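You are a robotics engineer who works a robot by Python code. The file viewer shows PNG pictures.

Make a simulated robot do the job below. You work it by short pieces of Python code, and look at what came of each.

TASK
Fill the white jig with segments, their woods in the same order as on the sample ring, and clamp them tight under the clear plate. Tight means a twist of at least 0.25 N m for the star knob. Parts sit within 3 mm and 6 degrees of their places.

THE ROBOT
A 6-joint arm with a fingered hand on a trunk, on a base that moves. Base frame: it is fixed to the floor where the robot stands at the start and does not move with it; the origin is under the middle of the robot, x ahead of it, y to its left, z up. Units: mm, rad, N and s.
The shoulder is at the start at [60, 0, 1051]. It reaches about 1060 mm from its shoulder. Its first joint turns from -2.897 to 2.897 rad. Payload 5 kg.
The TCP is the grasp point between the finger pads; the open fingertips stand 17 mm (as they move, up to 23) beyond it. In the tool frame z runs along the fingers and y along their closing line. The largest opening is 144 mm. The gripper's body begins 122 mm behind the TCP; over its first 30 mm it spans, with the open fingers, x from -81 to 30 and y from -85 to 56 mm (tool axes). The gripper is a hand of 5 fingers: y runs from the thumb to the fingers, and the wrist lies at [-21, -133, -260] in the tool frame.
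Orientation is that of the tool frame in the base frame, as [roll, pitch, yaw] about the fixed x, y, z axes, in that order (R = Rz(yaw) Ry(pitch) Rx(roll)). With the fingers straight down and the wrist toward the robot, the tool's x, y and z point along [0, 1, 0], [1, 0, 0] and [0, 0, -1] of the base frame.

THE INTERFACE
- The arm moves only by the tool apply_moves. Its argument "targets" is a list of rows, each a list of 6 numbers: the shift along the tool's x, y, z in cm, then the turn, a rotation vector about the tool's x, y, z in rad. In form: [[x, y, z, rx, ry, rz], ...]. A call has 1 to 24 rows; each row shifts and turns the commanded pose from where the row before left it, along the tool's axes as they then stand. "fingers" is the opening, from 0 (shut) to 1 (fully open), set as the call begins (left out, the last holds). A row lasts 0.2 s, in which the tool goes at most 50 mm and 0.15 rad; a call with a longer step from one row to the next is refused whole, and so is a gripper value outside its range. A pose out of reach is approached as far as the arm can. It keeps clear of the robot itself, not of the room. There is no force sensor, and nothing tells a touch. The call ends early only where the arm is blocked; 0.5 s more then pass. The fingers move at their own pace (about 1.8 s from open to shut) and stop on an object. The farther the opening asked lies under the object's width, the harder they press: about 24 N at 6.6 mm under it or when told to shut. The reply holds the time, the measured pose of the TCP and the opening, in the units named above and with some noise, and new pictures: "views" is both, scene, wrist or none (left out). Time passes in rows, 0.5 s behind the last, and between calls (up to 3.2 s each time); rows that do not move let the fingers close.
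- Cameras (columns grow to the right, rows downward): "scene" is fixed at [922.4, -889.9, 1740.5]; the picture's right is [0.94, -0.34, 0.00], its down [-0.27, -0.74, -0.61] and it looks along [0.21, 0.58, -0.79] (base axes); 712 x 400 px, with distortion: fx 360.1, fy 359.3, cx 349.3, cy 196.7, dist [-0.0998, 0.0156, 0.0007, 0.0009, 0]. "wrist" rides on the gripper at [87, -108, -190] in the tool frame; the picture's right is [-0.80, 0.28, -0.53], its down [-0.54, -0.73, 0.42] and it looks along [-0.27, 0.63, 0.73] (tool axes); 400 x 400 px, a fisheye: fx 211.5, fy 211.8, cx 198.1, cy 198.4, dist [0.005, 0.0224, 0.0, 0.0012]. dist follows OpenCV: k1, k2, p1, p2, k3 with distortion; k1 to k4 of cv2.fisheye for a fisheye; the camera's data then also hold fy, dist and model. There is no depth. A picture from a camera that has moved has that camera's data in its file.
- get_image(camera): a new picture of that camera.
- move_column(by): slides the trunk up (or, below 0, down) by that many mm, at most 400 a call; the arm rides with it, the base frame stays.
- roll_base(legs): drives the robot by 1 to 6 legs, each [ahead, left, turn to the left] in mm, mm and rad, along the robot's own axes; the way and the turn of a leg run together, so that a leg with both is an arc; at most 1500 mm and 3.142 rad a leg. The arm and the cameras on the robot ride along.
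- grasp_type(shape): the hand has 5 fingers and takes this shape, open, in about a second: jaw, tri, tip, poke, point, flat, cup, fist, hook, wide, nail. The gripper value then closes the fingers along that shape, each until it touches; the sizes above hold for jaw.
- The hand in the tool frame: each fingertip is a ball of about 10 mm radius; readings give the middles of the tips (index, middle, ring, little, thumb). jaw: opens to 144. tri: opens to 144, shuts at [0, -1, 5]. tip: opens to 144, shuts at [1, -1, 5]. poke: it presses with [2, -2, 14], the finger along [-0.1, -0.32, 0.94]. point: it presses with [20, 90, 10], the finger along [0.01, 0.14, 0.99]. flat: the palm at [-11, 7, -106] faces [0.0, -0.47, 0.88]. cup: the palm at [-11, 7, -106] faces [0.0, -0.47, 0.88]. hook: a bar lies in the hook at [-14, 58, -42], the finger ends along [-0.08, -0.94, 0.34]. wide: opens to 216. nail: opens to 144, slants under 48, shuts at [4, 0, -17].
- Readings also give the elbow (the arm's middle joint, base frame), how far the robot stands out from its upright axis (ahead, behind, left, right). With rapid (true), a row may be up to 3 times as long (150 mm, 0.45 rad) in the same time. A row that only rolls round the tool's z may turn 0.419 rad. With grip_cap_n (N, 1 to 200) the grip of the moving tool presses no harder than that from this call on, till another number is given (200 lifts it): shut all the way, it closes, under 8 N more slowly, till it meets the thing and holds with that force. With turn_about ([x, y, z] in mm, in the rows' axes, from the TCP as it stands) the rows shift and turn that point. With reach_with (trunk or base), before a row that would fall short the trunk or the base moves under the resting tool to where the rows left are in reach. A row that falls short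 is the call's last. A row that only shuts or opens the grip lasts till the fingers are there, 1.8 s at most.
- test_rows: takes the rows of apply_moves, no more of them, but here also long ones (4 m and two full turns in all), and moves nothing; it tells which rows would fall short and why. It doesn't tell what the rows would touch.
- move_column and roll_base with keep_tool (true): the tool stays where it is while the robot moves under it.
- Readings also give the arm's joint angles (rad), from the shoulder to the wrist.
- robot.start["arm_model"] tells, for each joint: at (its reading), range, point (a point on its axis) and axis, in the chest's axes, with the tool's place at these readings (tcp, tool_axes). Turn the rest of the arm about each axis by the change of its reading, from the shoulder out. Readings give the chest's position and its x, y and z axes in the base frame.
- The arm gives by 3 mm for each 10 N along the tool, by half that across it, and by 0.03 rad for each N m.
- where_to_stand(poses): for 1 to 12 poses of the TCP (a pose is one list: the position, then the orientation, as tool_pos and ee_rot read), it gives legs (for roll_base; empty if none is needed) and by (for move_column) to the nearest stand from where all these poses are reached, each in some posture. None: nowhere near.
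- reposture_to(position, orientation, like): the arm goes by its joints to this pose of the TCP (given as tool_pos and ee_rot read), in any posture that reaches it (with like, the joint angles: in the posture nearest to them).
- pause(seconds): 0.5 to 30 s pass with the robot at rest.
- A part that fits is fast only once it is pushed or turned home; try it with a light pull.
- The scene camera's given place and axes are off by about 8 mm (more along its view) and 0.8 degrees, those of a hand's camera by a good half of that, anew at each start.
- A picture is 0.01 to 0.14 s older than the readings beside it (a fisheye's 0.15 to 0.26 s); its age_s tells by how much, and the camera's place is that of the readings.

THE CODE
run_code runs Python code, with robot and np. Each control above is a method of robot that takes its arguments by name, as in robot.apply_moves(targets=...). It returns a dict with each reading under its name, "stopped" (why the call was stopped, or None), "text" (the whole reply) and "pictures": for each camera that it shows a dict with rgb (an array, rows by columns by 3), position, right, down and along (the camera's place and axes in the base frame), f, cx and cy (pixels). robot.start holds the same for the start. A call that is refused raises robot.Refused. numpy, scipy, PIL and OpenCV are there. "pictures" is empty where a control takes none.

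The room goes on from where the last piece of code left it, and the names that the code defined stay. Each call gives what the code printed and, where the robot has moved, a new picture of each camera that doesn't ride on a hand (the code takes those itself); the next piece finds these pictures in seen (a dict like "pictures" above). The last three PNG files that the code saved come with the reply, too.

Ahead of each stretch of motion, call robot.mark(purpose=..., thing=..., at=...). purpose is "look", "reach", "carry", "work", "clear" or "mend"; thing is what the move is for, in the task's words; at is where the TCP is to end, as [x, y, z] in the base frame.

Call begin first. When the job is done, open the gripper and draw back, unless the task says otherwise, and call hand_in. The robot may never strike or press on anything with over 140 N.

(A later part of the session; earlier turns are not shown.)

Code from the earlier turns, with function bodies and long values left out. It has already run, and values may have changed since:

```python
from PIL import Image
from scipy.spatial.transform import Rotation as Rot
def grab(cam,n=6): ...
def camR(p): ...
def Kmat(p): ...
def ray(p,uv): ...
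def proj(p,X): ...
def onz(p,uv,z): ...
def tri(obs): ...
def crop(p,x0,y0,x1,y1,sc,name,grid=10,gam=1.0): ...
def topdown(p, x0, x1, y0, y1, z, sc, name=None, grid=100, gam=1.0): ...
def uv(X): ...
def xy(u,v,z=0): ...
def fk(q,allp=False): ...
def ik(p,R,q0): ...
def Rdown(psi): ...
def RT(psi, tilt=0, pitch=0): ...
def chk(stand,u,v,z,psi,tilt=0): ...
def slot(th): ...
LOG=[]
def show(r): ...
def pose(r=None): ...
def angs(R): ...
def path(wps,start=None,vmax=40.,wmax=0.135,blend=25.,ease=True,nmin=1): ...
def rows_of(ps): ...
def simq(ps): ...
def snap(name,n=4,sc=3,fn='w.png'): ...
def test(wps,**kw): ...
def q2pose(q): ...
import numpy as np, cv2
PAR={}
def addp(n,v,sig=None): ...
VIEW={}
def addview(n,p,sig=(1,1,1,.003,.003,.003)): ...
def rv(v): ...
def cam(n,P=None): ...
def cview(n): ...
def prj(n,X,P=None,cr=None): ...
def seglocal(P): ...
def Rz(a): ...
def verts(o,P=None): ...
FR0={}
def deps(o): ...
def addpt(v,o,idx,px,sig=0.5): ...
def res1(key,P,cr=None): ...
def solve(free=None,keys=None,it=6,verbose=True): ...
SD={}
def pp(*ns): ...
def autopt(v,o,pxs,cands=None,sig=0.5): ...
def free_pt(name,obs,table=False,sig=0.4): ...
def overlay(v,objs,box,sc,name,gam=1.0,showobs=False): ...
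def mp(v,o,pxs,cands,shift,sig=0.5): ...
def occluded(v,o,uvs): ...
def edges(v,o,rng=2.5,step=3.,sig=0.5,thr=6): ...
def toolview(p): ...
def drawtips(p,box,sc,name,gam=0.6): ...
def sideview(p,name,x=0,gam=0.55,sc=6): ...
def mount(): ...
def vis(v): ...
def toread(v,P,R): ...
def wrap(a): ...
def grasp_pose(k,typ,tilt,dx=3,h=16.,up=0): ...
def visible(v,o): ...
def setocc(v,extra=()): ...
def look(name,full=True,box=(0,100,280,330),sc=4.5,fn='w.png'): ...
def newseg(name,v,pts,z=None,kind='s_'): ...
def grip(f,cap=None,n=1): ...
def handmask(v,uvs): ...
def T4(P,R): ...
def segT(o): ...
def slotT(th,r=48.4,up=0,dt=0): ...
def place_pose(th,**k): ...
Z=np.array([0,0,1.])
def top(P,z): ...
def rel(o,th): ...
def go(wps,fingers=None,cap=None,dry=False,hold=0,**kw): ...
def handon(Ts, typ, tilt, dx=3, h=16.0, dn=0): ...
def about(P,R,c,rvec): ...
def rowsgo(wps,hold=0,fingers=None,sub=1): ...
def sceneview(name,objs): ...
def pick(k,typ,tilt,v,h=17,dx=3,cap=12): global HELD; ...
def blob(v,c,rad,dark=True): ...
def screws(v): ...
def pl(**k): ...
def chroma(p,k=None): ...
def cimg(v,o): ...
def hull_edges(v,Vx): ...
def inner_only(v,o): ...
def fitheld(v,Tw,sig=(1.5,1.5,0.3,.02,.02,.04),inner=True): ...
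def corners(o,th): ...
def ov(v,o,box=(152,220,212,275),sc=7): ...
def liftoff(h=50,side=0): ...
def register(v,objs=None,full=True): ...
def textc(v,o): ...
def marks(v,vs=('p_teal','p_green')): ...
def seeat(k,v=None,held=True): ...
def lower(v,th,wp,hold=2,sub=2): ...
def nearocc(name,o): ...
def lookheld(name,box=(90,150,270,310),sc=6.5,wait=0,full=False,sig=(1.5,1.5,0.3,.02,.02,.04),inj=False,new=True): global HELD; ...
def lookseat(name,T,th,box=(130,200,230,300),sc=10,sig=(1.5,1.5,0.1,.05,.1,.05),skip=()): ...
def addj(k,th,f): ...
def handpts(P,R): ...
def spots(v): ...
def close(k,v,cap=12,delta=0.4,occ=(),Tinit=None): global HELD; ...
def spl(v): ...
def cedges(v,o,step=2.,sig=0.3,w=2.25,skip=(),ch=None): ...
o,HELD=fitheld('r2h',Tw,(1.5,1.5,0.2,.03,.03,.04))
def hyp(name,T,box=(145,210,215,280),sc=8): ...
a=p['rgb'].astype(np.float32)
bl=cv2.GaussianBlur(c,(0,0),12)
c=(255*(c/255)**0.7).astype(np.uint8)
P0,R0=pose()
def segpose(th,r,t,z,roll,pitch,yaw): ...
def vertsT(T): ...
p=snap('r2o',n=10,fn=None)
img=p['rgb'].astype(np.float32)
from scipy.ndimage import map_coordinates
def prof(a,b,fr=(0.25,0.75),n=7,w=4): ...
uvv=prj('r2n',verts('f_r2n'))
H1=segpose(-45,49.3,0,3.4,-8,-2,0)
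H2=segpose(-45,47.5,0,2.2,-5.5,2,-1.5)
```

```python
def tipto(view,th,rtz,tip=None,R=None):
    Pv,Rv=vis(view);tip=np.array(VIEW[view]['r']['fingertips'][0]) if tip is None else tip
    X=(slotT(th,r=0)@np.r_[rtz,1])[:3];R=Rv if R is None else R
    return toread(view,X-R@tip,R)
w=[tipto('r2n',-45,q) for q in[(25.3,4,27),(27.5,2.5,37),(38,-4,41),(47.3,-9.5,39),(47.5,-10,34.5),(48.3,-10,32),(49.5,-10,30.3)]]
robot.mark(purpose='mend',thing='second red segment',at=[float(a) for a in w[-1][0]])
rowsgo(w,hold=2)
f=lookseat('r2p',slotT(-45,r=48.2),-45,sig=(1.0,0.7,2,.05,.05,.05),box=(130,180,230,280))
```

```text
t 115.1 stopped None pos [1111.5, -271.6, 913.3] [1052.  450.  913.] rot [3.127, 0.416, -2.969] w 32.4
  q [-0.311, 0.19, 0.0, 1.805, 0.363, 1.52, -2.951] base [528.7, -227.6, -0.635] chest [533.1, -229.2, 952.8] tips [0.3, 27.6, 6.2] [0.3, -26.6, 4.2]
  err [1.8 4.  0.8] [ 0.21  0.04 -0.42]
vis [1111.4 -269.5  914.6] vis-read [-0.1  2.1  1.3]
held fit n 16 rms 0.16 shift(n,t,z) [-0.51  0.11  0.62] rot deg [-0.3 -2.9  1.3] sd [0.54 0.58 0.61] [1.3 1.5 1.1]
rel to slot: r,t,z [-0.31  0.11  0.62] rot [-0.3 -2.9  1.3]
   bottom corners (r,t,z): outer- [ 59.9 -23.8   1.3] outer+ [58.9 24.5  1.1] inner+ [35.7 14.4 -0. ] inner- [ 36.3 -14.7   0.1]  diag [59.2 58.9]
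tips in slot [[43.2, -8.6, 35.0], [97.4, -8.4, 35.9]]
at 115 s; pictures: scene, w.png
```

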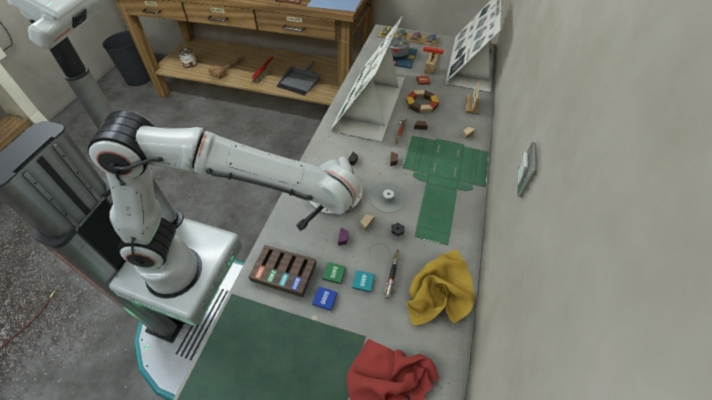

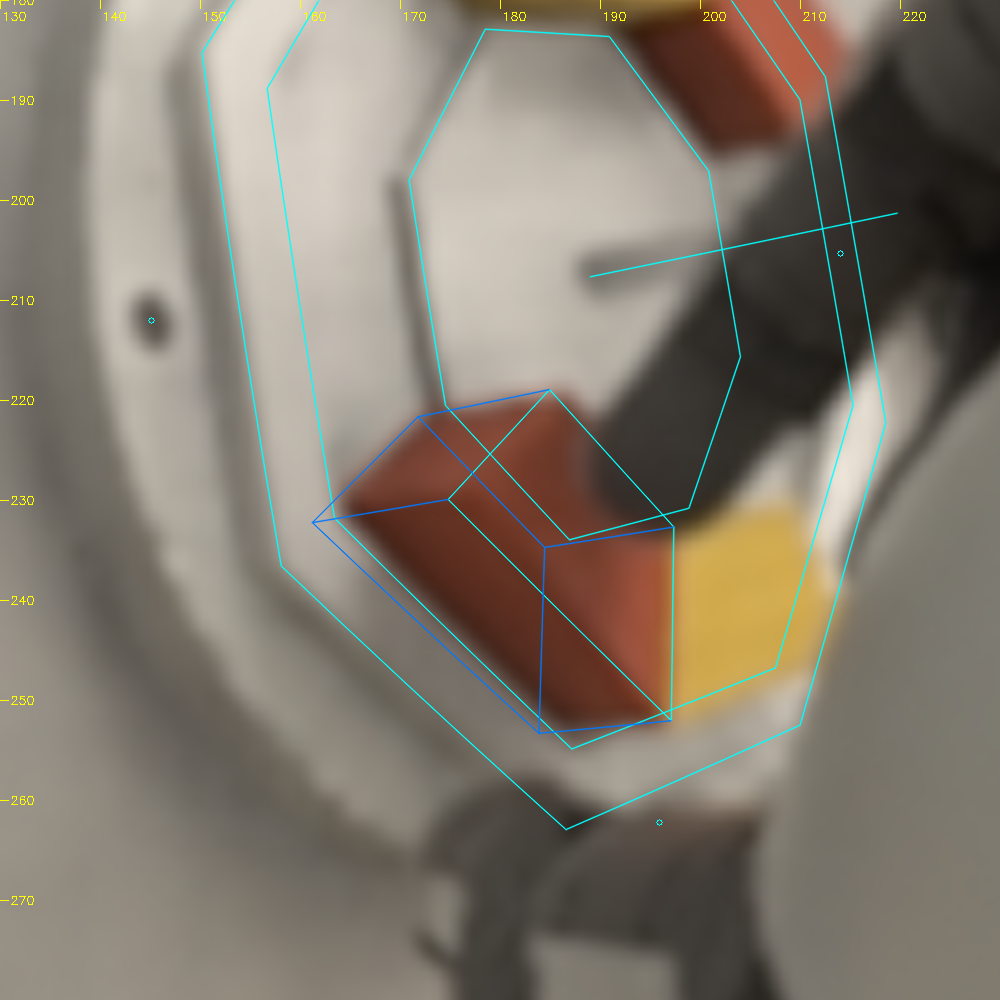

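```python
P0,R0=pose()
robot.mark(purpose='clear',thing='second red segment',at=[float(a) for a in P0+45*Z])
liftoff(45,3)
f=lookseat('r2q',slotT(-45,r=48.2),-45,sig=(1.0,0.7,2,.05,.05,.05),box=(130,150,240,260),sc=9)
print(PAR['s_c1'],uv(np.r_[PAR['s_c1'][:2],0]),grasp_pose('c1','I',25,h=17))
```

```text
t 116.4 stopped None pos [1106.2, -272.7, 957.4] [1049.  446.  957.] rot [3.129, 0.417, -2.971] w 31.6
  q [-0.307, 0.145, 0.0, 1.749, 0.307, 1.611, -2.915] base [528.7, -227.6, -0.635] chest [533.1, -229.2, 952.8] tips [0.3, 27.6, 6.2] [0.3, -26.6, 4.2]
  err [-2.3 -0.6 -0.9] [-0.09 -0.07 -0.16]
vis [1107.8 -270.4  956.4] vis-read [ 1.6  2.3 -1. ]
held fit n 18 rms 0.33 shift(n,t,z) [ 0.09  0.78 -0.05] rot deg [ 1.  -0.4 -0.4] sd [0.5  0.57 0.66] [1.  1.  0.9]
rel to slot: r,t,z [ 0.29  0.78 -0.05] rot [ 1.  -0.4 -0.4]
   bottom corners (r,t,z): outer- [ 59.8 -23.4  -0.4] outer+ [60.2 24.8  0.5] inner+ [36.7 15.4  0.1] inner- [ 36.5 -13.7  -0.4]  diag [58.9 60.1]
tips in slot [[43.6, -12.3, 76.6], [97.8, -12.2, 77.7]]
[ 1.16336355e+03 -3.35191054e+02 -9.24149012e-01] [1132.  430.    0.] (array([1167.85384974, -333.05416829,  882.56962395]), array([[ 0.72333179,  0.60251399, -0.33729515],
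       [ 0.54606312, -0.79810832, -0.25463342],
       [-0.42261826,  0.        , -0.90630779]]))
at 116 s; pictures: scene, w.png
```

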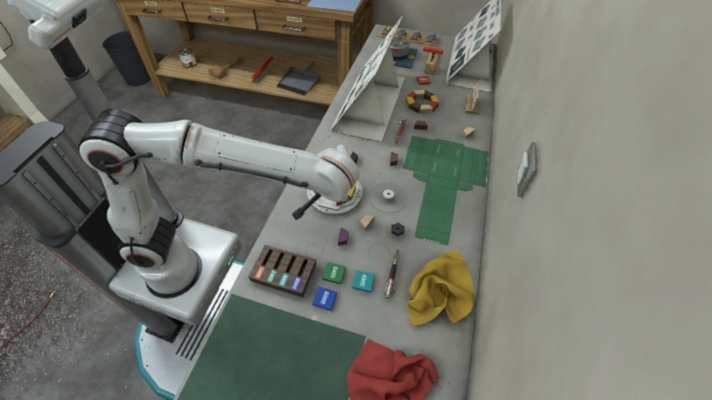

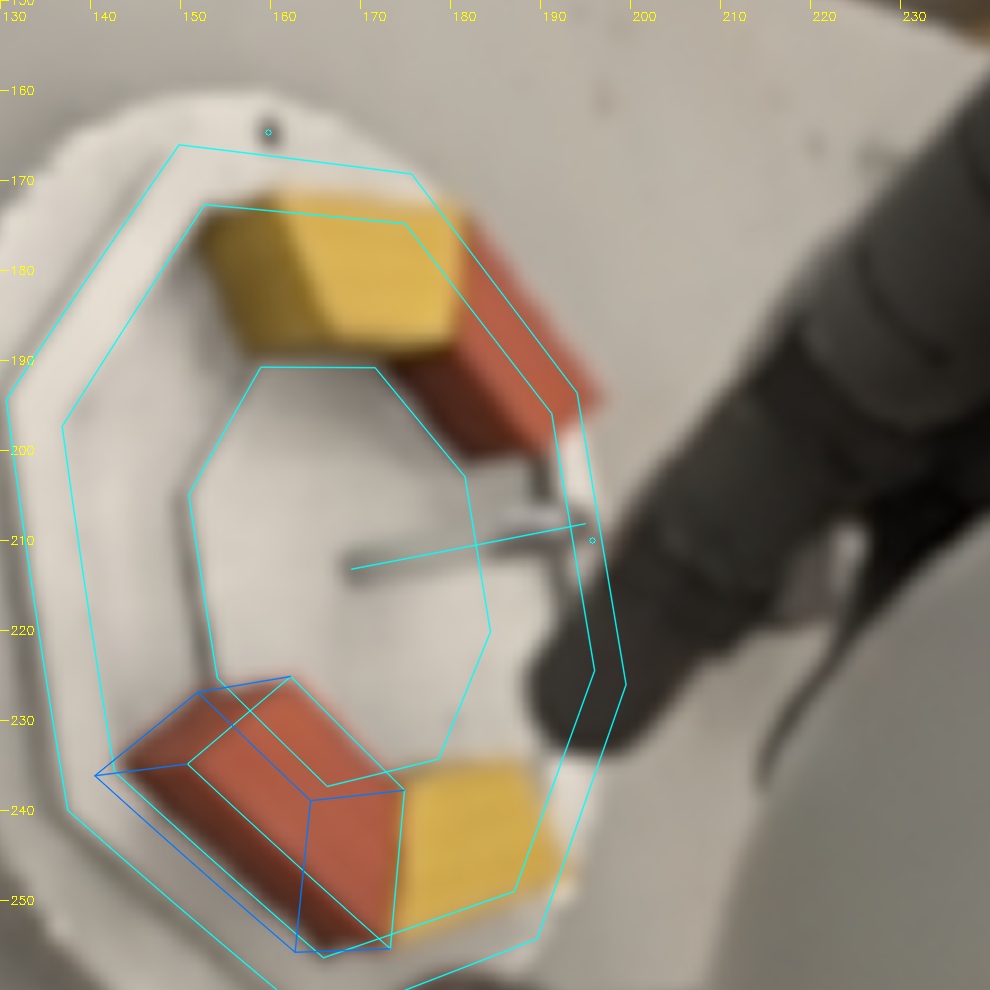

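```python
addj('r2',-45,'f_r2q')
Pg,Rg=grasp_pose('c1','I',25,h=18.5,up=30)
P0,R0=pose();print(angs(R0),angs(Rg))
wps=[(P0+np.array([20,-20,12]),RT(95,24)),(Pg+np.array([-12,12,45]),RT(25,25)),(Pg+15*Z,Rg),(Pg,Rg)]
ps=go(wps,dry=True)
for P,R in ps[::3]:
    h=handpts(P,R);print(P.round(0),angs(R),'min z',np.min(h[:,2]).round(0))
```

```text
(np.float64(136.94), np.float64(23.89), np.float64(-0.65)) (np.float64(-16.08), np.float64(25.0), np.float64(-0.0))
rows 22 ikerr 0.0 max dq [0.05 0.07 0.08 0.26 0.13 0.36] qend [-0.79  0.44  1.47 -1.26  1.61  0.68] reach ok
[1106. -273.  957.] (np.float64(136.94), np.float64(23.89), np.float64(-0.65)) min z 990.0
[1115. -282.  963.] (np.float64(118.12), np.float64(23.88), np.float64(-0.35)) min z 995.0
[1126. -292.  969.] (np.float64(95.53), np.float64(24.0), np.float64(-0.01)) min z 1001.0
[1136. -302.  966.] (np.float64(72.95), np.float64(24.3), np.float64(0.13)) min z 998.0
[1145. -311.  963.] (np.float64(50.36), np.float64(24.65), np.float64(0.14)) min z 994.0
[1155. -320.  959.] (np.float64(27.78), np.float64(24.96), np.float64(0.02)) min z 991.0
[1162. -327.  945.] (np.float64(5.19), np.float64(25.0), np.float64(0.0)) min z 976.0
[1168. -333.  926.] (np.float64(-15.13), np.float64(25.0), np.float64(-0.0)) min z 958.0
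at 116 s; pictures: scene
```

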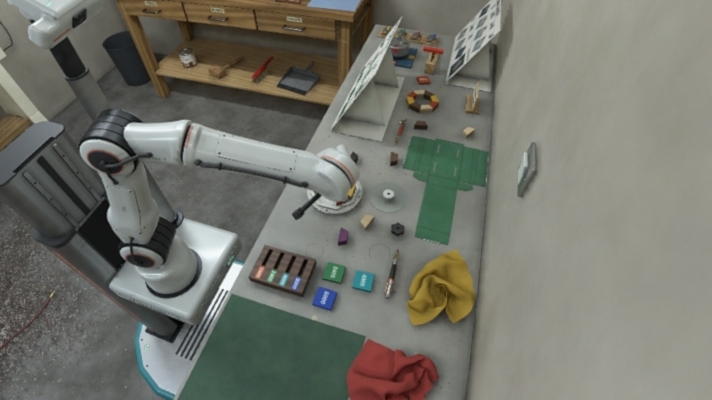

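```python
robot.mark(purpose='reach',thing='first cream segment',at=[float(a) for a in Pg-30*Z])
go(wps,fingers=0.31,hold=2)
p=look('c1a')
print(PAR['s_c1'],SD['s_c1'],vis('c1a')[0]-p['P'])
```

```text
rows 22 ikerr 0.0 max dq [0.05 0.07 0.08 0.26 0.13 0.36] qend [-0.79  0.44  1.47 -1.26  1.61  0.68] reach ok
t 121.2 stopped None pos [1169.8, -330.9, 915.3] [1134.  437.  915.] rot [-3.141, 0.434, 0.649] w 42.8
  q [-0.791, 0.442, 0.0, 1.457, -1.264, 1.609, 0.679] base [528.7, -227.6, -0.635] chest [533.5, -228.8, 952.8] tips [-0.3, 32.5, 5.8] [-0.2, -32.9, 3.8]
  err [1.9 2.2 1.2] [ 0.11 -0.09  0.12] angs [-15.96, 24.87, 0.03]
{'jig': 132, 's_c1': 28, 's_pu': 11, 'j_y1': 12, 'j_r1': 2, 'j_r2': 22}
n 12015 rms 0.377 mad 0.229
vis-read [ 1.5  0.4 -2.3] [ 0.18 -0.06 -0.28] sd [0.35 0.39 0.38]
[ 1.16329784e+03 -3.35306272e+02 -9.20842967e-01] [0.24409518 0.24789325 0.00220902] [ 1.51245451  0.39125103 -2.31226662]
at 121 s; pictures: scene, w.png
```

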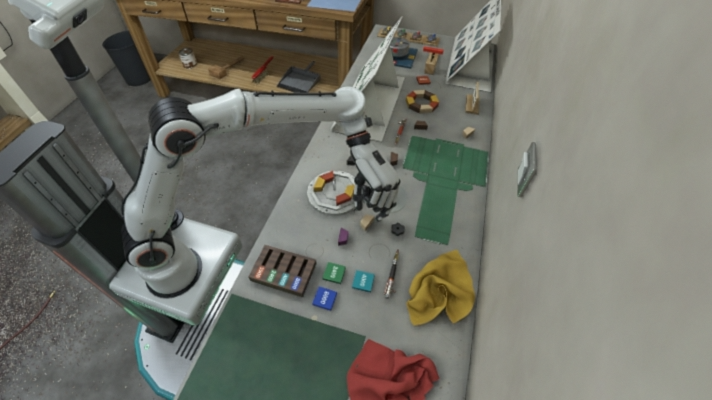

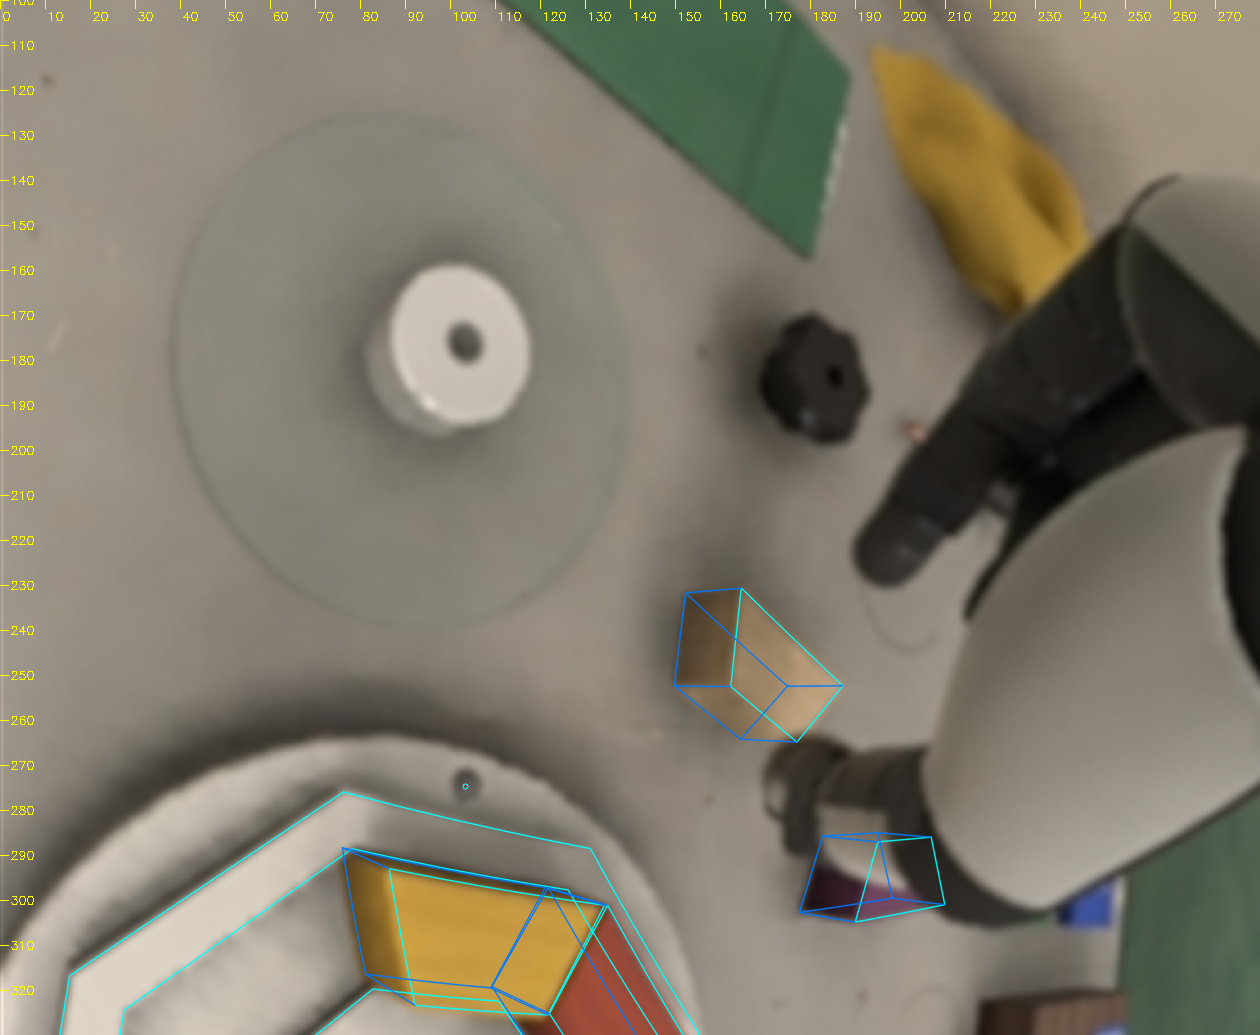

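```python
Pg,Rg=grasp_pose('c1','I',25,h=18.5)
w=[toread('c1a',Pg+d*Z,Rg) for d in(20,10,3,0)]
rowsgo(w,hold=2)
v=seeat('c1','c1a',held=False)
overlay(v,['jig','s_c1'],(0,100,280,330),4.5,'w.png',showobs=False);
```

```text
t 122.5 stopped None pos [1166.4, -335.4, 886.9] [1134.  432.  887.] rot [3.138, 0.445, 0.657] w 42.8
  q [-0.789, 0.45, 0.0, 1.518, -1.258, 1.545, 0.747] base [528.7, -227.6, -0.635] chest [533.5, -228.8, 952.8] tips [-0.3, 32.5, 5.8] [-0.2, -32.9, 3.8]
  err [ 0.1 -1.9  0.7] [-0.27  0.22  0.21]
{'jig': 132, 's_c1': 28, 's_pu': 7, 'j_y1': 15, 'j_r2': 26} [] vis-read [ 0.7  1.6 -1.9] sd [0.16 0.18 0.25]
G in seg frame [ 0.1  2.1 19.7]
at 123 s; pictures: scene, w.png
```

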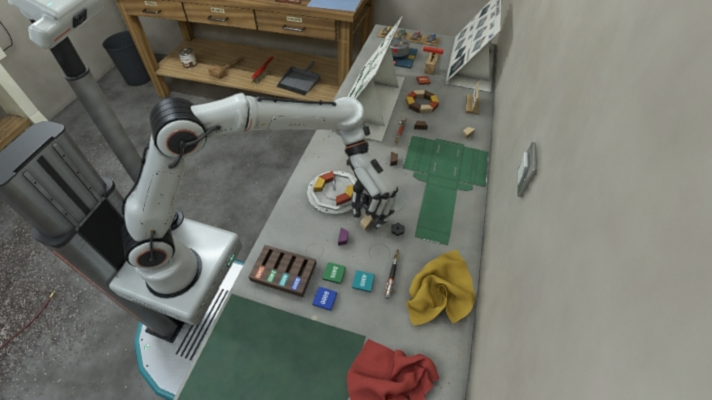

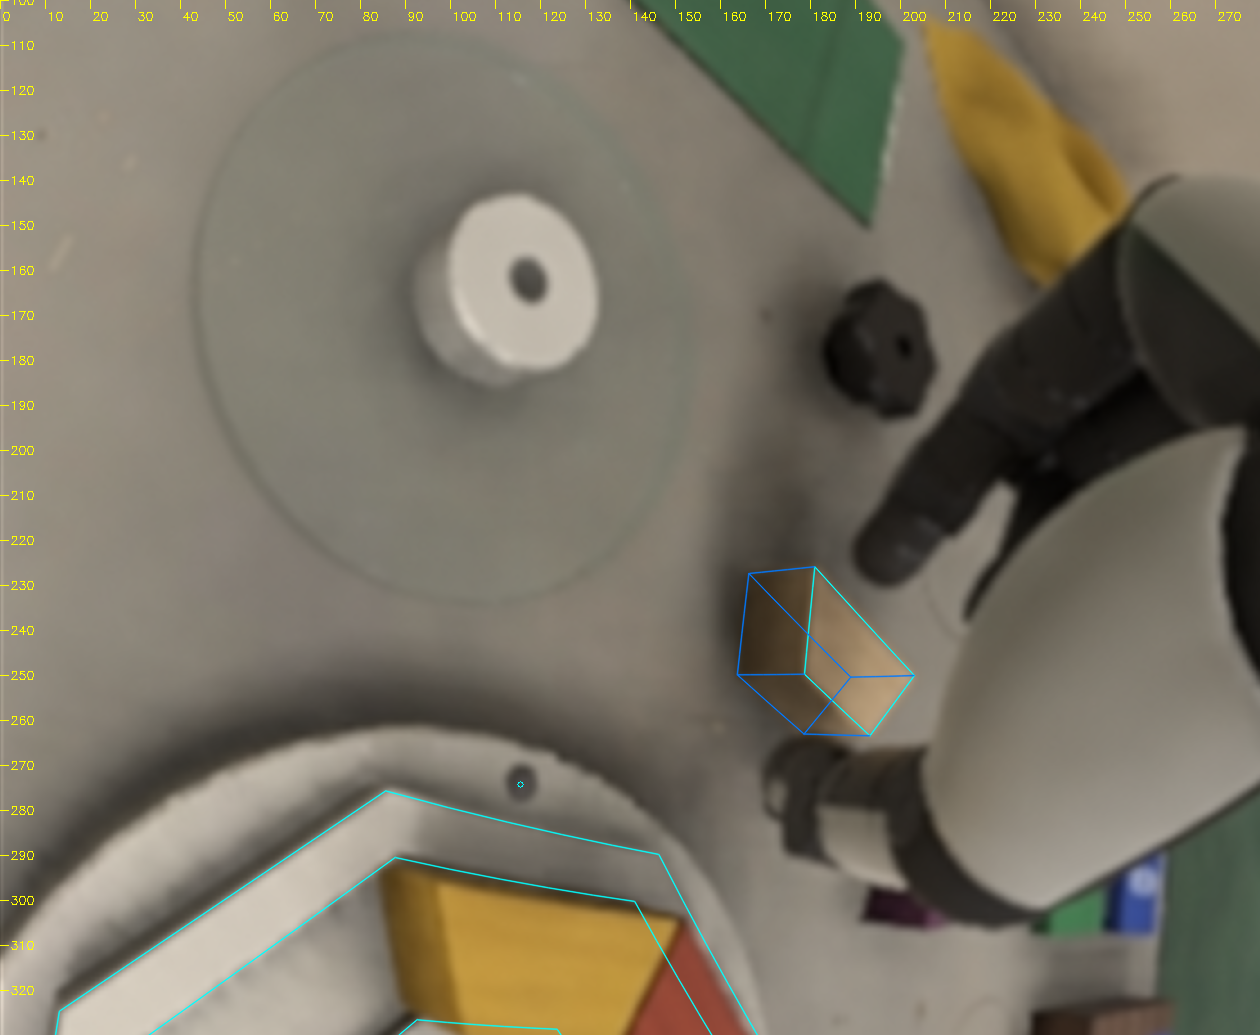

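```python
P0,R0=pose()
rowsgo([(P0-1.4*Z,R0)],hold=1,fingers=0.23)
v=seeat('c1',v,held=False)
vg=close('c1',v,occ=[])
```

```text
t 123.4 stopped None pos [1164.9, -335.6, 885.1] [1133.  430.  885.] rot [3.138, 0.445, 0.657] w 34.1
  q [-0.789, 0.45, 0.0, 1.52, -1.258, 1.541, 0.752] base [528.7, -227.6, -0.635] chest [533.5, -228.8, 952.8] tips [1.2, 24.1, 4.9] [0.4, -26.5, 4.2]
  err [-1.5 -0.2 -0.4] [0. 0. 0.]
{'jig': 129, 's_c1': 24, 's_pu': 8, 'j_y1': 15, 'j_r2': 26} [] vis-read [ 2.2  1.5 -2. ] sd [0.16 0.18 0.25]
G in seg frame [ 0.4  1.9 17.7]
t 124.9 stopped None pos [1164.9, -335.5, 885.1] [1133.  431.  885.] rot [3.138, 0.445, 0.657] w 18.8
  q [-0.789, 0.45, 0.0, 1.52, -1.258, 1.541, 0.752] base [528.7, -227.6, -0.635] chest [533.5, -228.8, 952.8] tips [1.3, 18.6, 5.2] [0.1, -21.1, 3.4]
held fit n 22 rms 0.11 shift(n,t,z) [ 0.78 -0.23  0.02] rot deg [-0.1  0.1  0.9] sd [0.17 0.2  0.1 ] [0.4 0.4 0.5]
tips in seg frame [[18.2, 2.7, 17.7], [-21.5, 2.8, 19.7]]
at 125 s; pictures: scene, g.png
```

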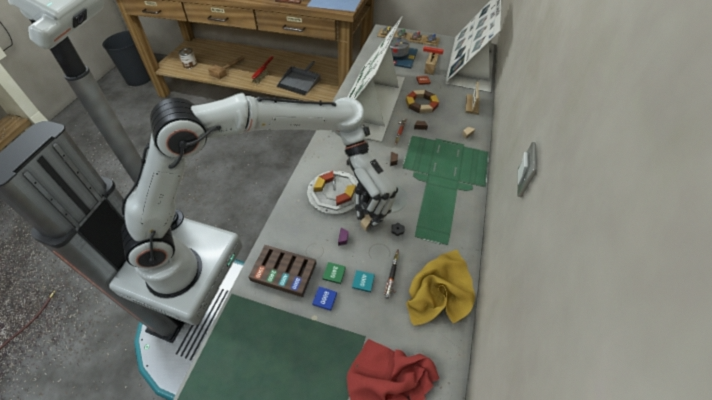

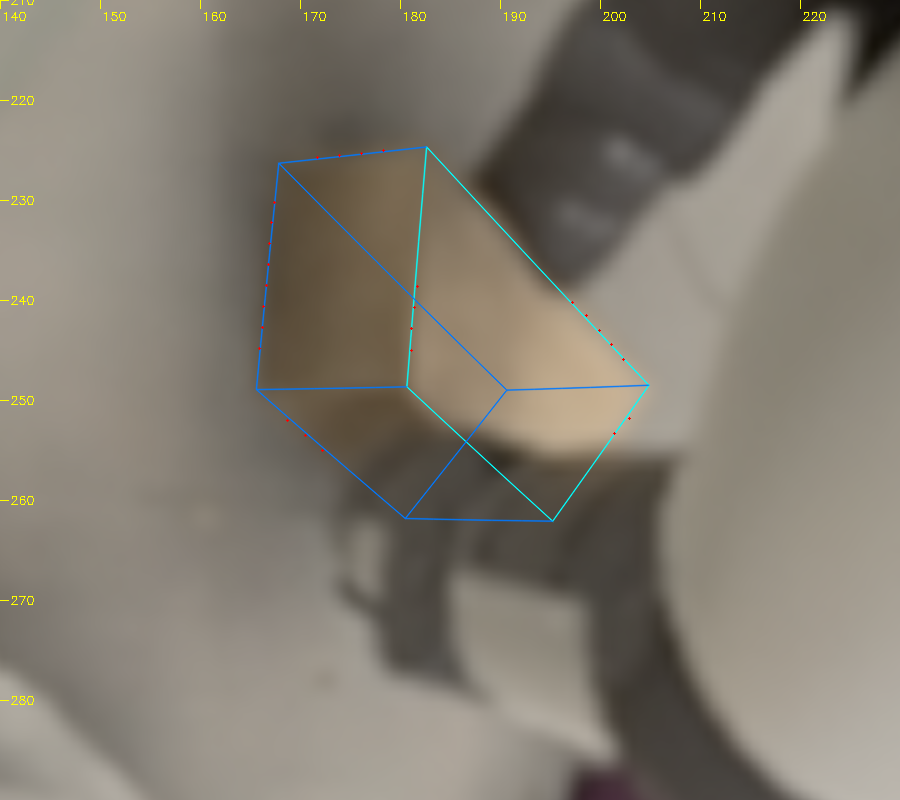

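```python
Ph,Rh=toread(v,*place_pose(90,r=49.2,dt=-1.5,up=27));P0,R0=pose();print(Ph,angs(Rh))
Pf,Rf=place_pose(90)
robot.mark(purpose='carry',thing='first cream segment',at=[float(a) for a in Pf])
wps=[(P0+22*Z,R0),(np.r_[P0[:2]+[0,15],955],RT(0,25)),(np.r_[1165,-240,975],RT(45,25)),(np.r_[Ph[:2]+[4,-8],965],RT(86,25)),(Ph+12*Z,Rh),(Ph,Rh)]
ps=go(wps,dry=True)
for P,R in ps[::2]:
    T=T4(P,R)@HELD;X=vertsT(T);print(P.round(0),'seg bottom',X[:,2].min().round(0),'dist stud',np.linalg.norm(T[:2,3]-PAR['jig'][:2]).round(0))
```

```text
[1135.08013266 -158.46143895  925.6121831 ] (np.float64(90.71), np.float64(25.36), np.float64(-0.27))
rows 16 ikerr 0.0 max dq [0.02 0.08 0.06 0.23 0.11 0.31] qend [-0.76 -0.07  2.08  0.38  0.5  -1.48] reach ok
[1165. -336.  885.] seg bottom 862.0 dist stud 149.0
[1165. -327.  934.] seg bottom 911.0 dist stud 142.0
[1165. -305.  959.] seg bottom 936.0 dist stud 123.0
[1165. -278.  966.] seg bottom 943.0 dist stud 99.0
[1165. -251.  972.] seg bottom 950.0 dist stud 79.0
[1159. -223.  973.] seg bottom 950.0 dist stud 58.0
[1149. -196.  969.] seg bottom 946.0 dist stud 41.0
[1140. -168.  961.] seg bottom 939.0 dist stud 42.0
[1135. -158.  926.] seg bottom 903.0 dist stud 47.0
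at 125 s; pictures: scene
```

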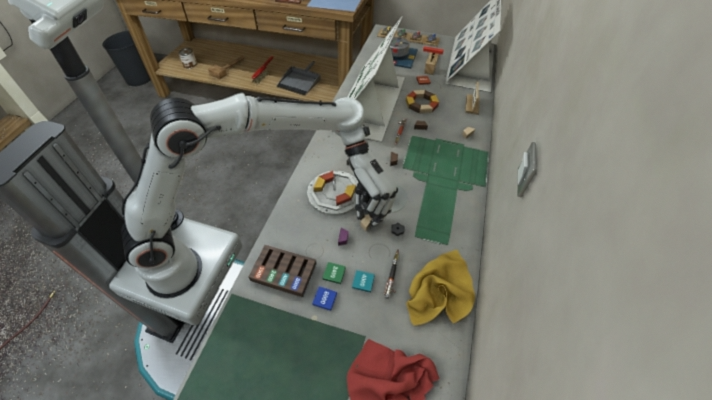

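```python
go(wps,hold=2)
o=lookheld('c1h',sig=(1,1,.3,.02,.02,.04));rel(o,90);corners(o,90)
```

```text
rows 16 ikerr 0.0 max dq [0.02 0.08 0.06 0.23 0.11 0.31] qend [-0.76 -0.07  2.08  0.38  0.5  -1.48] reach ok
t 128.9 stopped None pos [1135.7, -158.3, 925.7] [1004.  555.  926.] rot [3.134, 0.438, 2.5] w 18.9
  q [-0.761, -0.065, 0.0, 2.072, 0.375, 0.504, -1.464] base [528.7, -227.6, -0.635] chest [532.9, -228.8, 952.8] tips [1.3, 18.6, 5.2] [0.1, -21.1, 3.4]
  err [0.6 0.2 0.1] [ 0.25  0.14 -0.42] angs [90.29, 25.1, -0.39]
{'jig': 94, 's_b1': 0, 'j_y1': 16, 'j_y2': 22, 'j_r1': 10, 'j_r2': 16} [42, 43, 't_sp1']
vis [1135.9 -156.3  924.6] vis-read [ 0.2  2.  -1.1] [-0.17 -0.08 -0.  ] sd [0.24 0.31 0.35]
held fit n 23 rms 0.16 shift(n,t,z) [-0.12  0.33 -0.13] rot deg [ 0.7  0.1 -0.5] sd [0.39 0.23 0.27] [0.9 0.8 0.6]
tips in seg frame [[18.5, 2.3, 17.5], [-21.2, 2.1, 19.4]]
rel to slot: r,t,z [ 0.83  0.23 27.85] rot [ 0.5  0.  -0.6]
   bottom corners (r,t,z): outer- [ 60.3 -24.1  27.6] outer+ [60.8 24.3 28.1] inner+ [37.3 14.9 28. ] inner- [ 36.9 -14.2  27.7]  diag [59.7 60.2]
at 129 s; pictures: scene, w.png
```

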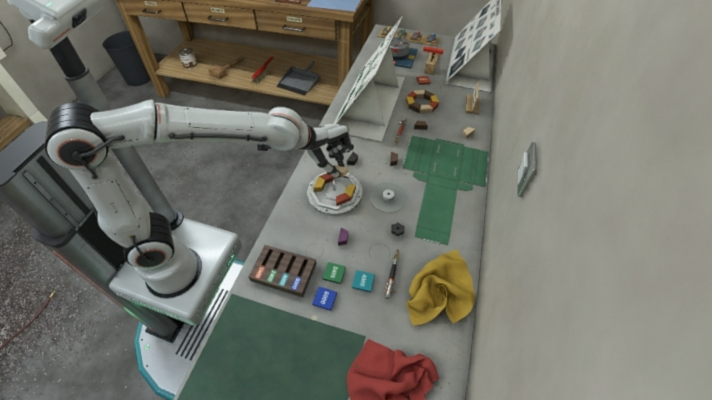

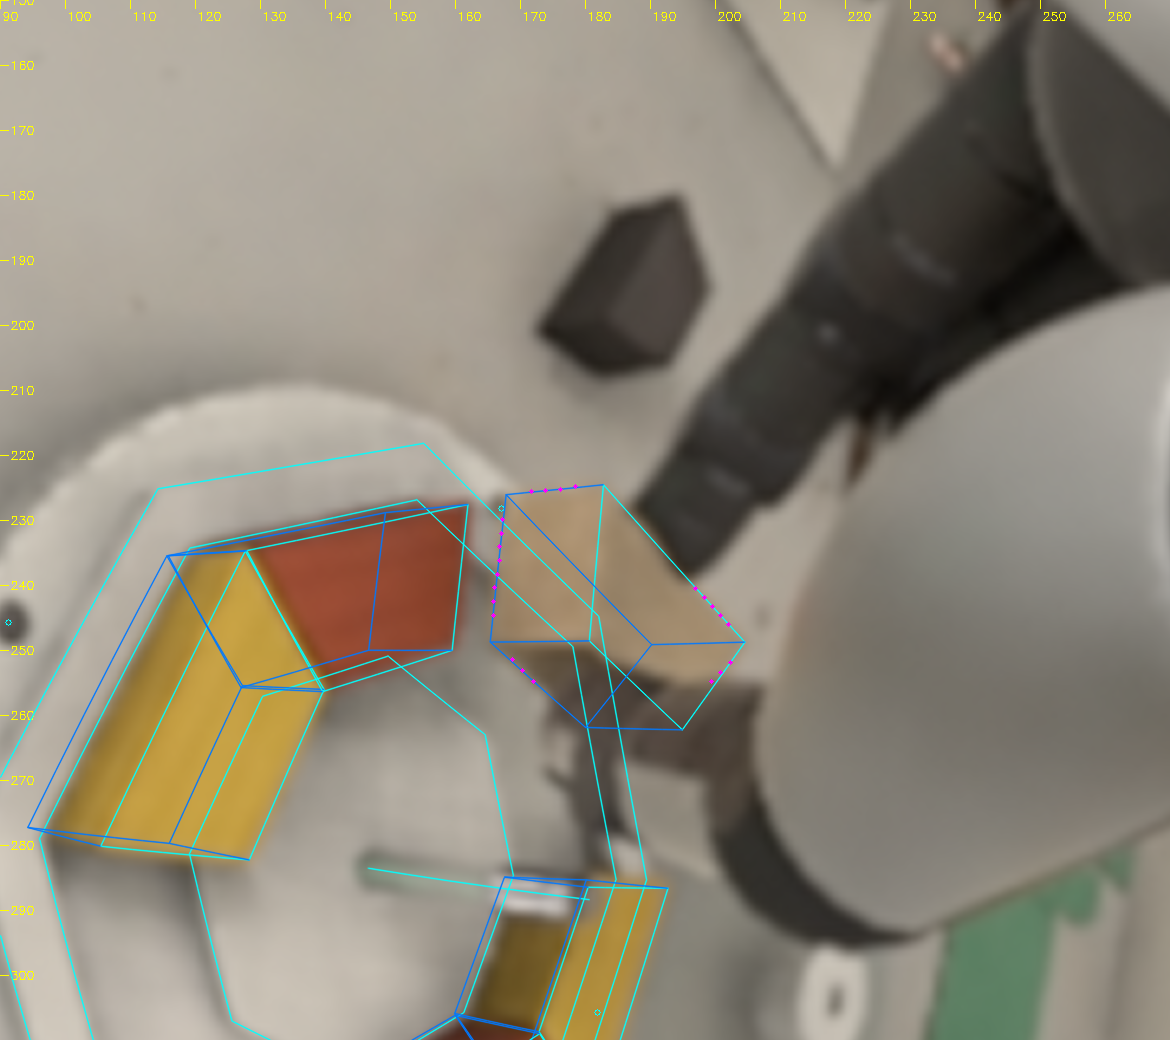

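```python
lower('c1h',90,[(49.2,-1.0,23),(48.7,-0.8,15),(48.4,-0.4,9)])
o=lookheld('c1i',sig=(.5,.3,.1,.01,.01,.015));rel(o,90);corners(o,90)
```

```text
t 130.7 stopped None pos [1135.5, -158.3, 907.0] [1003.  555.  907.] rot [3.134, 0.448, 2.519] w 18.5
  q [-0.756, -0.044, 0.0, 2.101, 0.475, 0.459, -1.564] base [528.7, -227.6, -0.635] chest [532.9, -228.7, 952.8] tips [0.7, 20.1, 6.6] [0.2, -19.6, 3.1]
  err [-0.3  0.6  0.2] [-0.05 -0.05  0.47]
{'jig': 97, 's_b1': 0, 'j_y1': 15, 'j_y2': 24, 'j_r1': 3, 'j_r2': 17} [42, 43, 't_sp1']
vis [1137.6 -157.3  905.6] vis-read [ 2.1  1.  -1.4] [ 0.07  0.04 -0.15] sd [0.21 0.27 0.32]
held fit n 11 rms 0.17 shift(n,t,z) [0.37 0.05 0.  ] rot deg [ 0.   0.2 -0.6] sd [0.28 0.17 0.1 ] [0.5 0.5 0.6]
tips in seg frame [[19.6, 1.3, 16.5], [-20.1, 2.1, 19.5]]
rel to slot: r,t,z [ 1.51 -1.78  8.9 ] rot [ 0.2  0.  -0.3]
   bottom corners (r,t,z): outer- [ 61.1 -26.    8.8] outer+ [61.4 22.4  9. ] inner+ [37.8 12.8  9. ] inner- [ 37.7 -16.3   8.9]  diag [61.6 59.2]
at 131 s; pictures: scene, w.png
```

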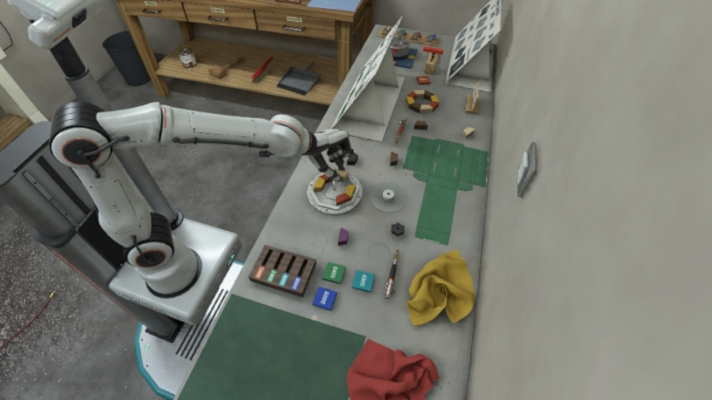

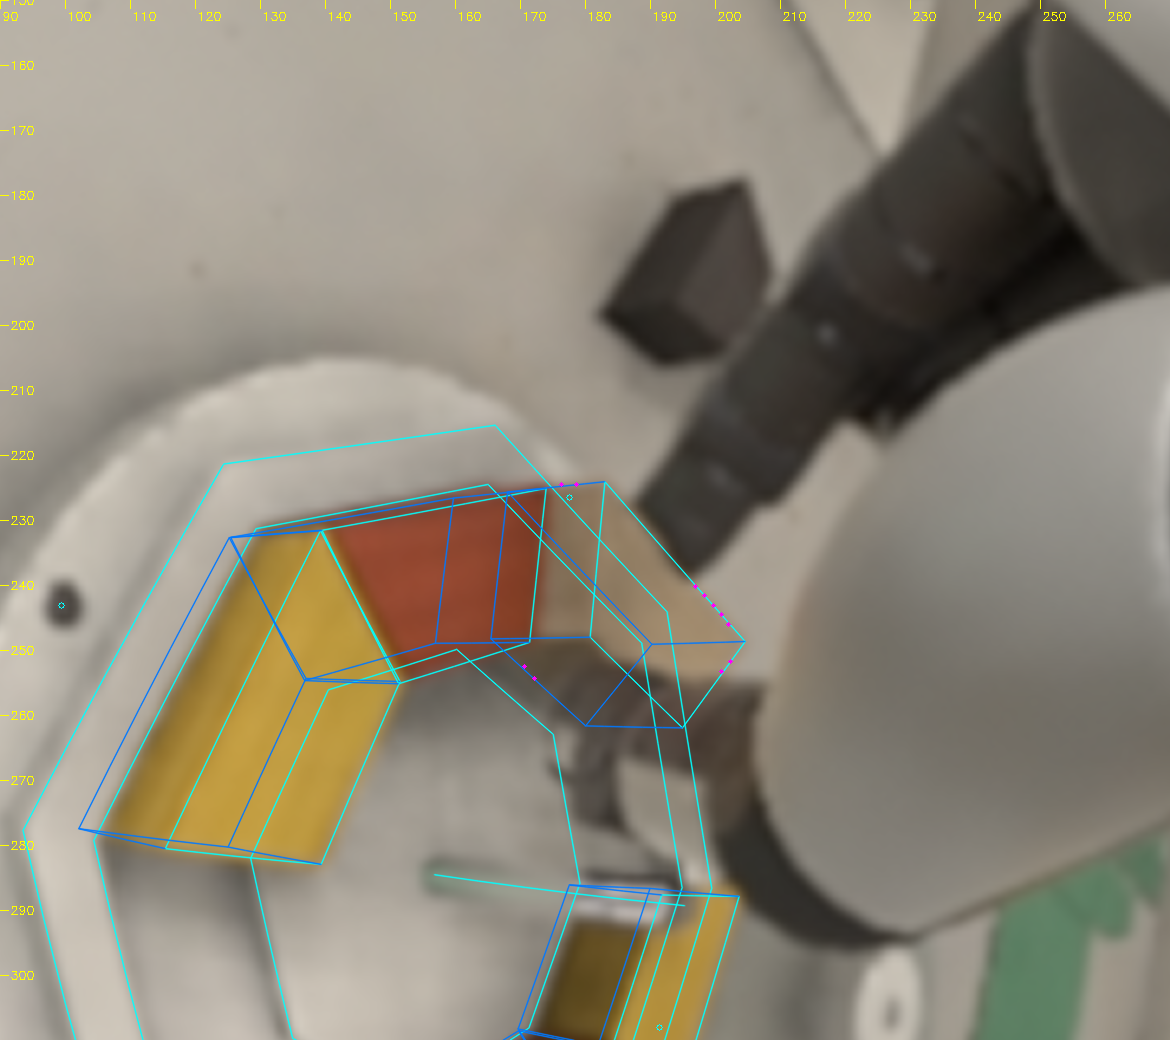

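```python
lower('c1i',90,[(48.4,-0.3,8.3),(48.4,-0.3,6.8)])
o=lookheld('c1j',sig=(.4,.3,.1,.01,.01,.012),box=(130,200,230,300),sc=9);rel(o,90);corners(o,90)
```

```text
t 132.0 stopped None pos [1134.3, -160.0, 907.0] [1003.  553.  907.] rot [3.132, 0.454, 2.519] w 18.5
  q [-0.757, -0.052, 0.0, 2.117, 0.487, 0.443, -1.571] base [528.7, -227.6, -0.635] chest [532.9, -228.8, 952.8] tips [0.7, 20.1, 6.6] [0.2, -19.6, 3.1]
  err [ 0.7 -1.7  2.1] [-0.05 -0.16 -0.22]
{'jig': 88, 's_b1': 0, 'j_y1': 13, 'j_y2': 22, 'j_r1': 2, 'j_r2': 17} [42, 43, 't_sp1']
vis [1134.9 -157.9  904.6] vis-read [ 0.6  2.1 -2.4] [-0.03 -0.1  -0.13] sd [0.22 0.28 0.34]
held fit n 11 rms 0.22 shift(n,t,z) [-0.06  0.2  -0.01] rot deg [-0.2  0.1 -0.2] sd [0.26 0.19 0.1 ] [0.5 0.5 0.5]
tips in seg frame [[19.6, 1.1, 16.5], [-20.1, 1.8, 19.5]]
rel to slot: r,t,z [-0.56  0.07  7.96] rot [-0.5  0.  -0.4]
   bottom corners (r,t,z): outer- [ 59.  -24.2   8.2] outer+ [59.3 24.2  7.7] inner+ [35.8 14.7  7.8] inner- [ 35.6 -14.4   8.1]  diag [58.8 59.1]
at 132 s; pictures: scene, w.png
```

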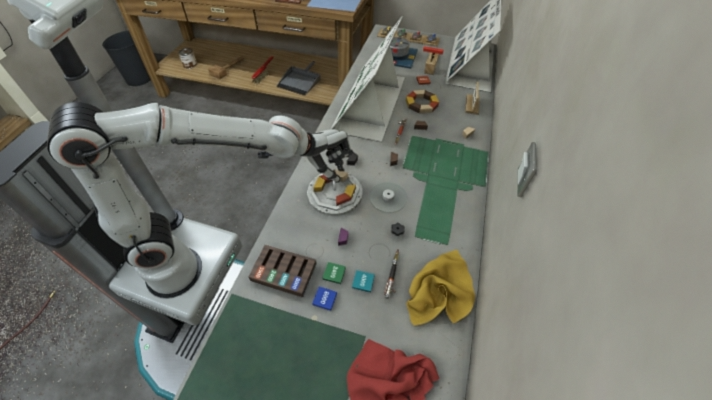

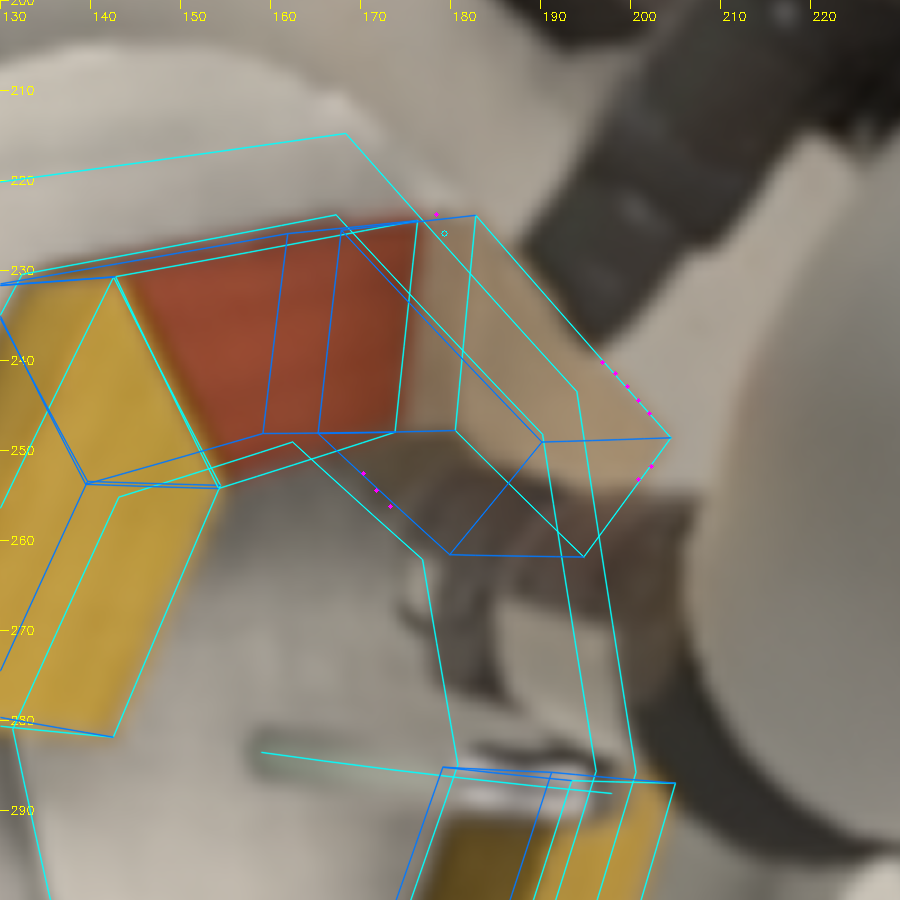

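```python
lower('c1j',90,[(48.0,0,5.8),(48.6,0,4.3),(48.6,0,1.2)])
o=lookheld('c1k',sig=(.4,.3,.1,.01,.01,.012),box=(130,200,230,300),sc=9,inj=True);rel(o,90);corners(o,90)
```

```text
t 133.7 stopped None pos [1135.3, -157.9, 899.7] [1003.  555.  900.] rot [3.132, 0.447, 2.526] w 18.6
  q [-0.754, -0.037, 0.0, 2.112, 0.513, 0.447, -1.604] base [528.7, -227.6, -0.635] chest [532.6, -228.9, 952.9] tips [1.1, 19.4, 4.8] [0.7, -21.4, 3.6]
  err [ 0.1  1.3 -0.6] [-0.08 -0.09  0.02]
{'jig': 93, 's_b1': 0, 'j_y1': 13, 'j_y2': 23, 'j_r1': 2, 'j_r2': 17} [42, 43, 't_sp1']
vis [1136.2 -156.5  898.8] vis-read [ 0.9  1.4 -0.9] [-0.05  0.06 -0.07] sd [0.21 0.27 0.33]
held fit n 9 rms 0.09 shift(n,t,z) [-0.49  0.22 -0.04] rot deg [ 0.2 -0.3 -0.3] sd [0.26 0.21 0.1 ] [0.5 0.6 0.6]
tips in seg frame [[19.5, 2.2, 17.9], [-21.3, 1.7, 19.0]]
rel to slot: r,t,z [0.85 0.28 2.1 ] rot [ 0.2 -0.1 -0.2]
   bottom corners (r,t,z): outer- [ 60.5 -24.    2.1] outer+ [60.7 24.4  2.2] inner+ [37.2 14.9  2.1] inner- [ 37.1 -14.2   2. ]  diag [59.7 60.2]
at 134 s; pictures: scene, w.png
```

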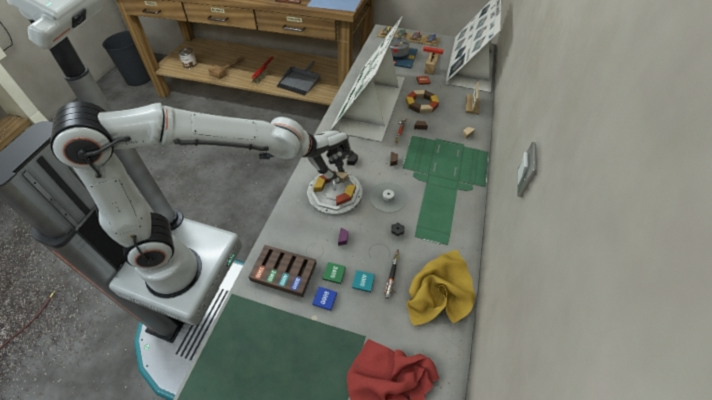

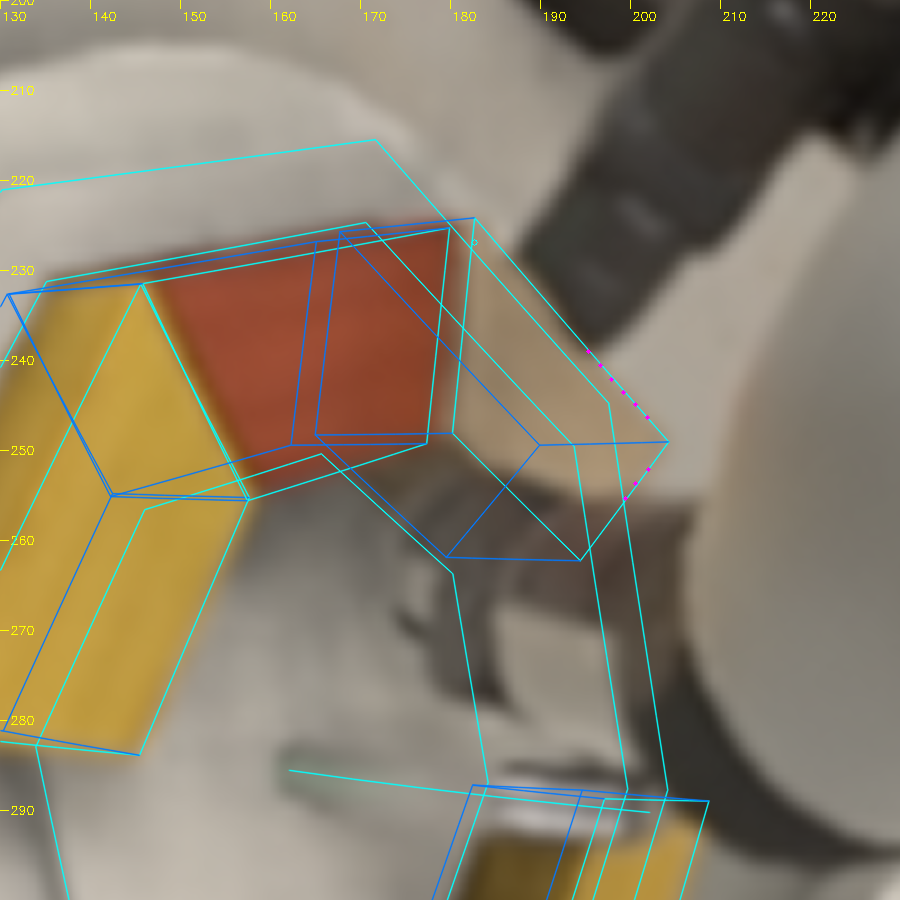

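```python
P0,R0=pose()
robot.mark(purpose='clear',thing='first cream segment',at=[float(a) for a in P0+48*Z])
grip(0.225,n=2)
f=lookseat('c1l',slotT(90,r=48.5),90,sig=(1.0,0.7,1,.05,.05,.05))
```

```text
t 135.4 stopped None pos [1136.2, -157.2, 898.6] [1003.  556.  899.] rot [3.136, 0.448, 2.525] w 31.9
  q [-0.756, -0.033, 0.0, 2.114, 0.51, 0.443, -1.597] base [528.7, -227.6, -0.635] chest [531.9, -228.4, 952.6] tips [-0.2, 27.9, 6.6] [0.9, -26.0, 4.2]
vis [1136.6 -156.2  897. ] vis-read [ 0.4  1.  -1.6]
held fit n 17 rms 0.24 shift(n,t,z) [ 0.17 -0.12  0.27] rot deg [-1.4 -0.6 -0.9] sd [0.85 0.32 0.55] [1.6 1.6 1.5]
rel to slot: r,t,z [ 0.67 -0.12  0.27] rot [-1.4 -0.6 -0.9]
   bottom corners (r,t,z): outer- [ 60.  -24.5   1. ] outer+ [60.8 23.9 -0.2] inner+ [37.2 14.6 -0.2] inner- [ 36.7 -14.5   0.5]  diag [59.8 59.9]
tips in slot [[77.2, 0.3, 17.2], [23.3, 1.8, 18.6]]
at 135 s; pictures: scene, w.png
```

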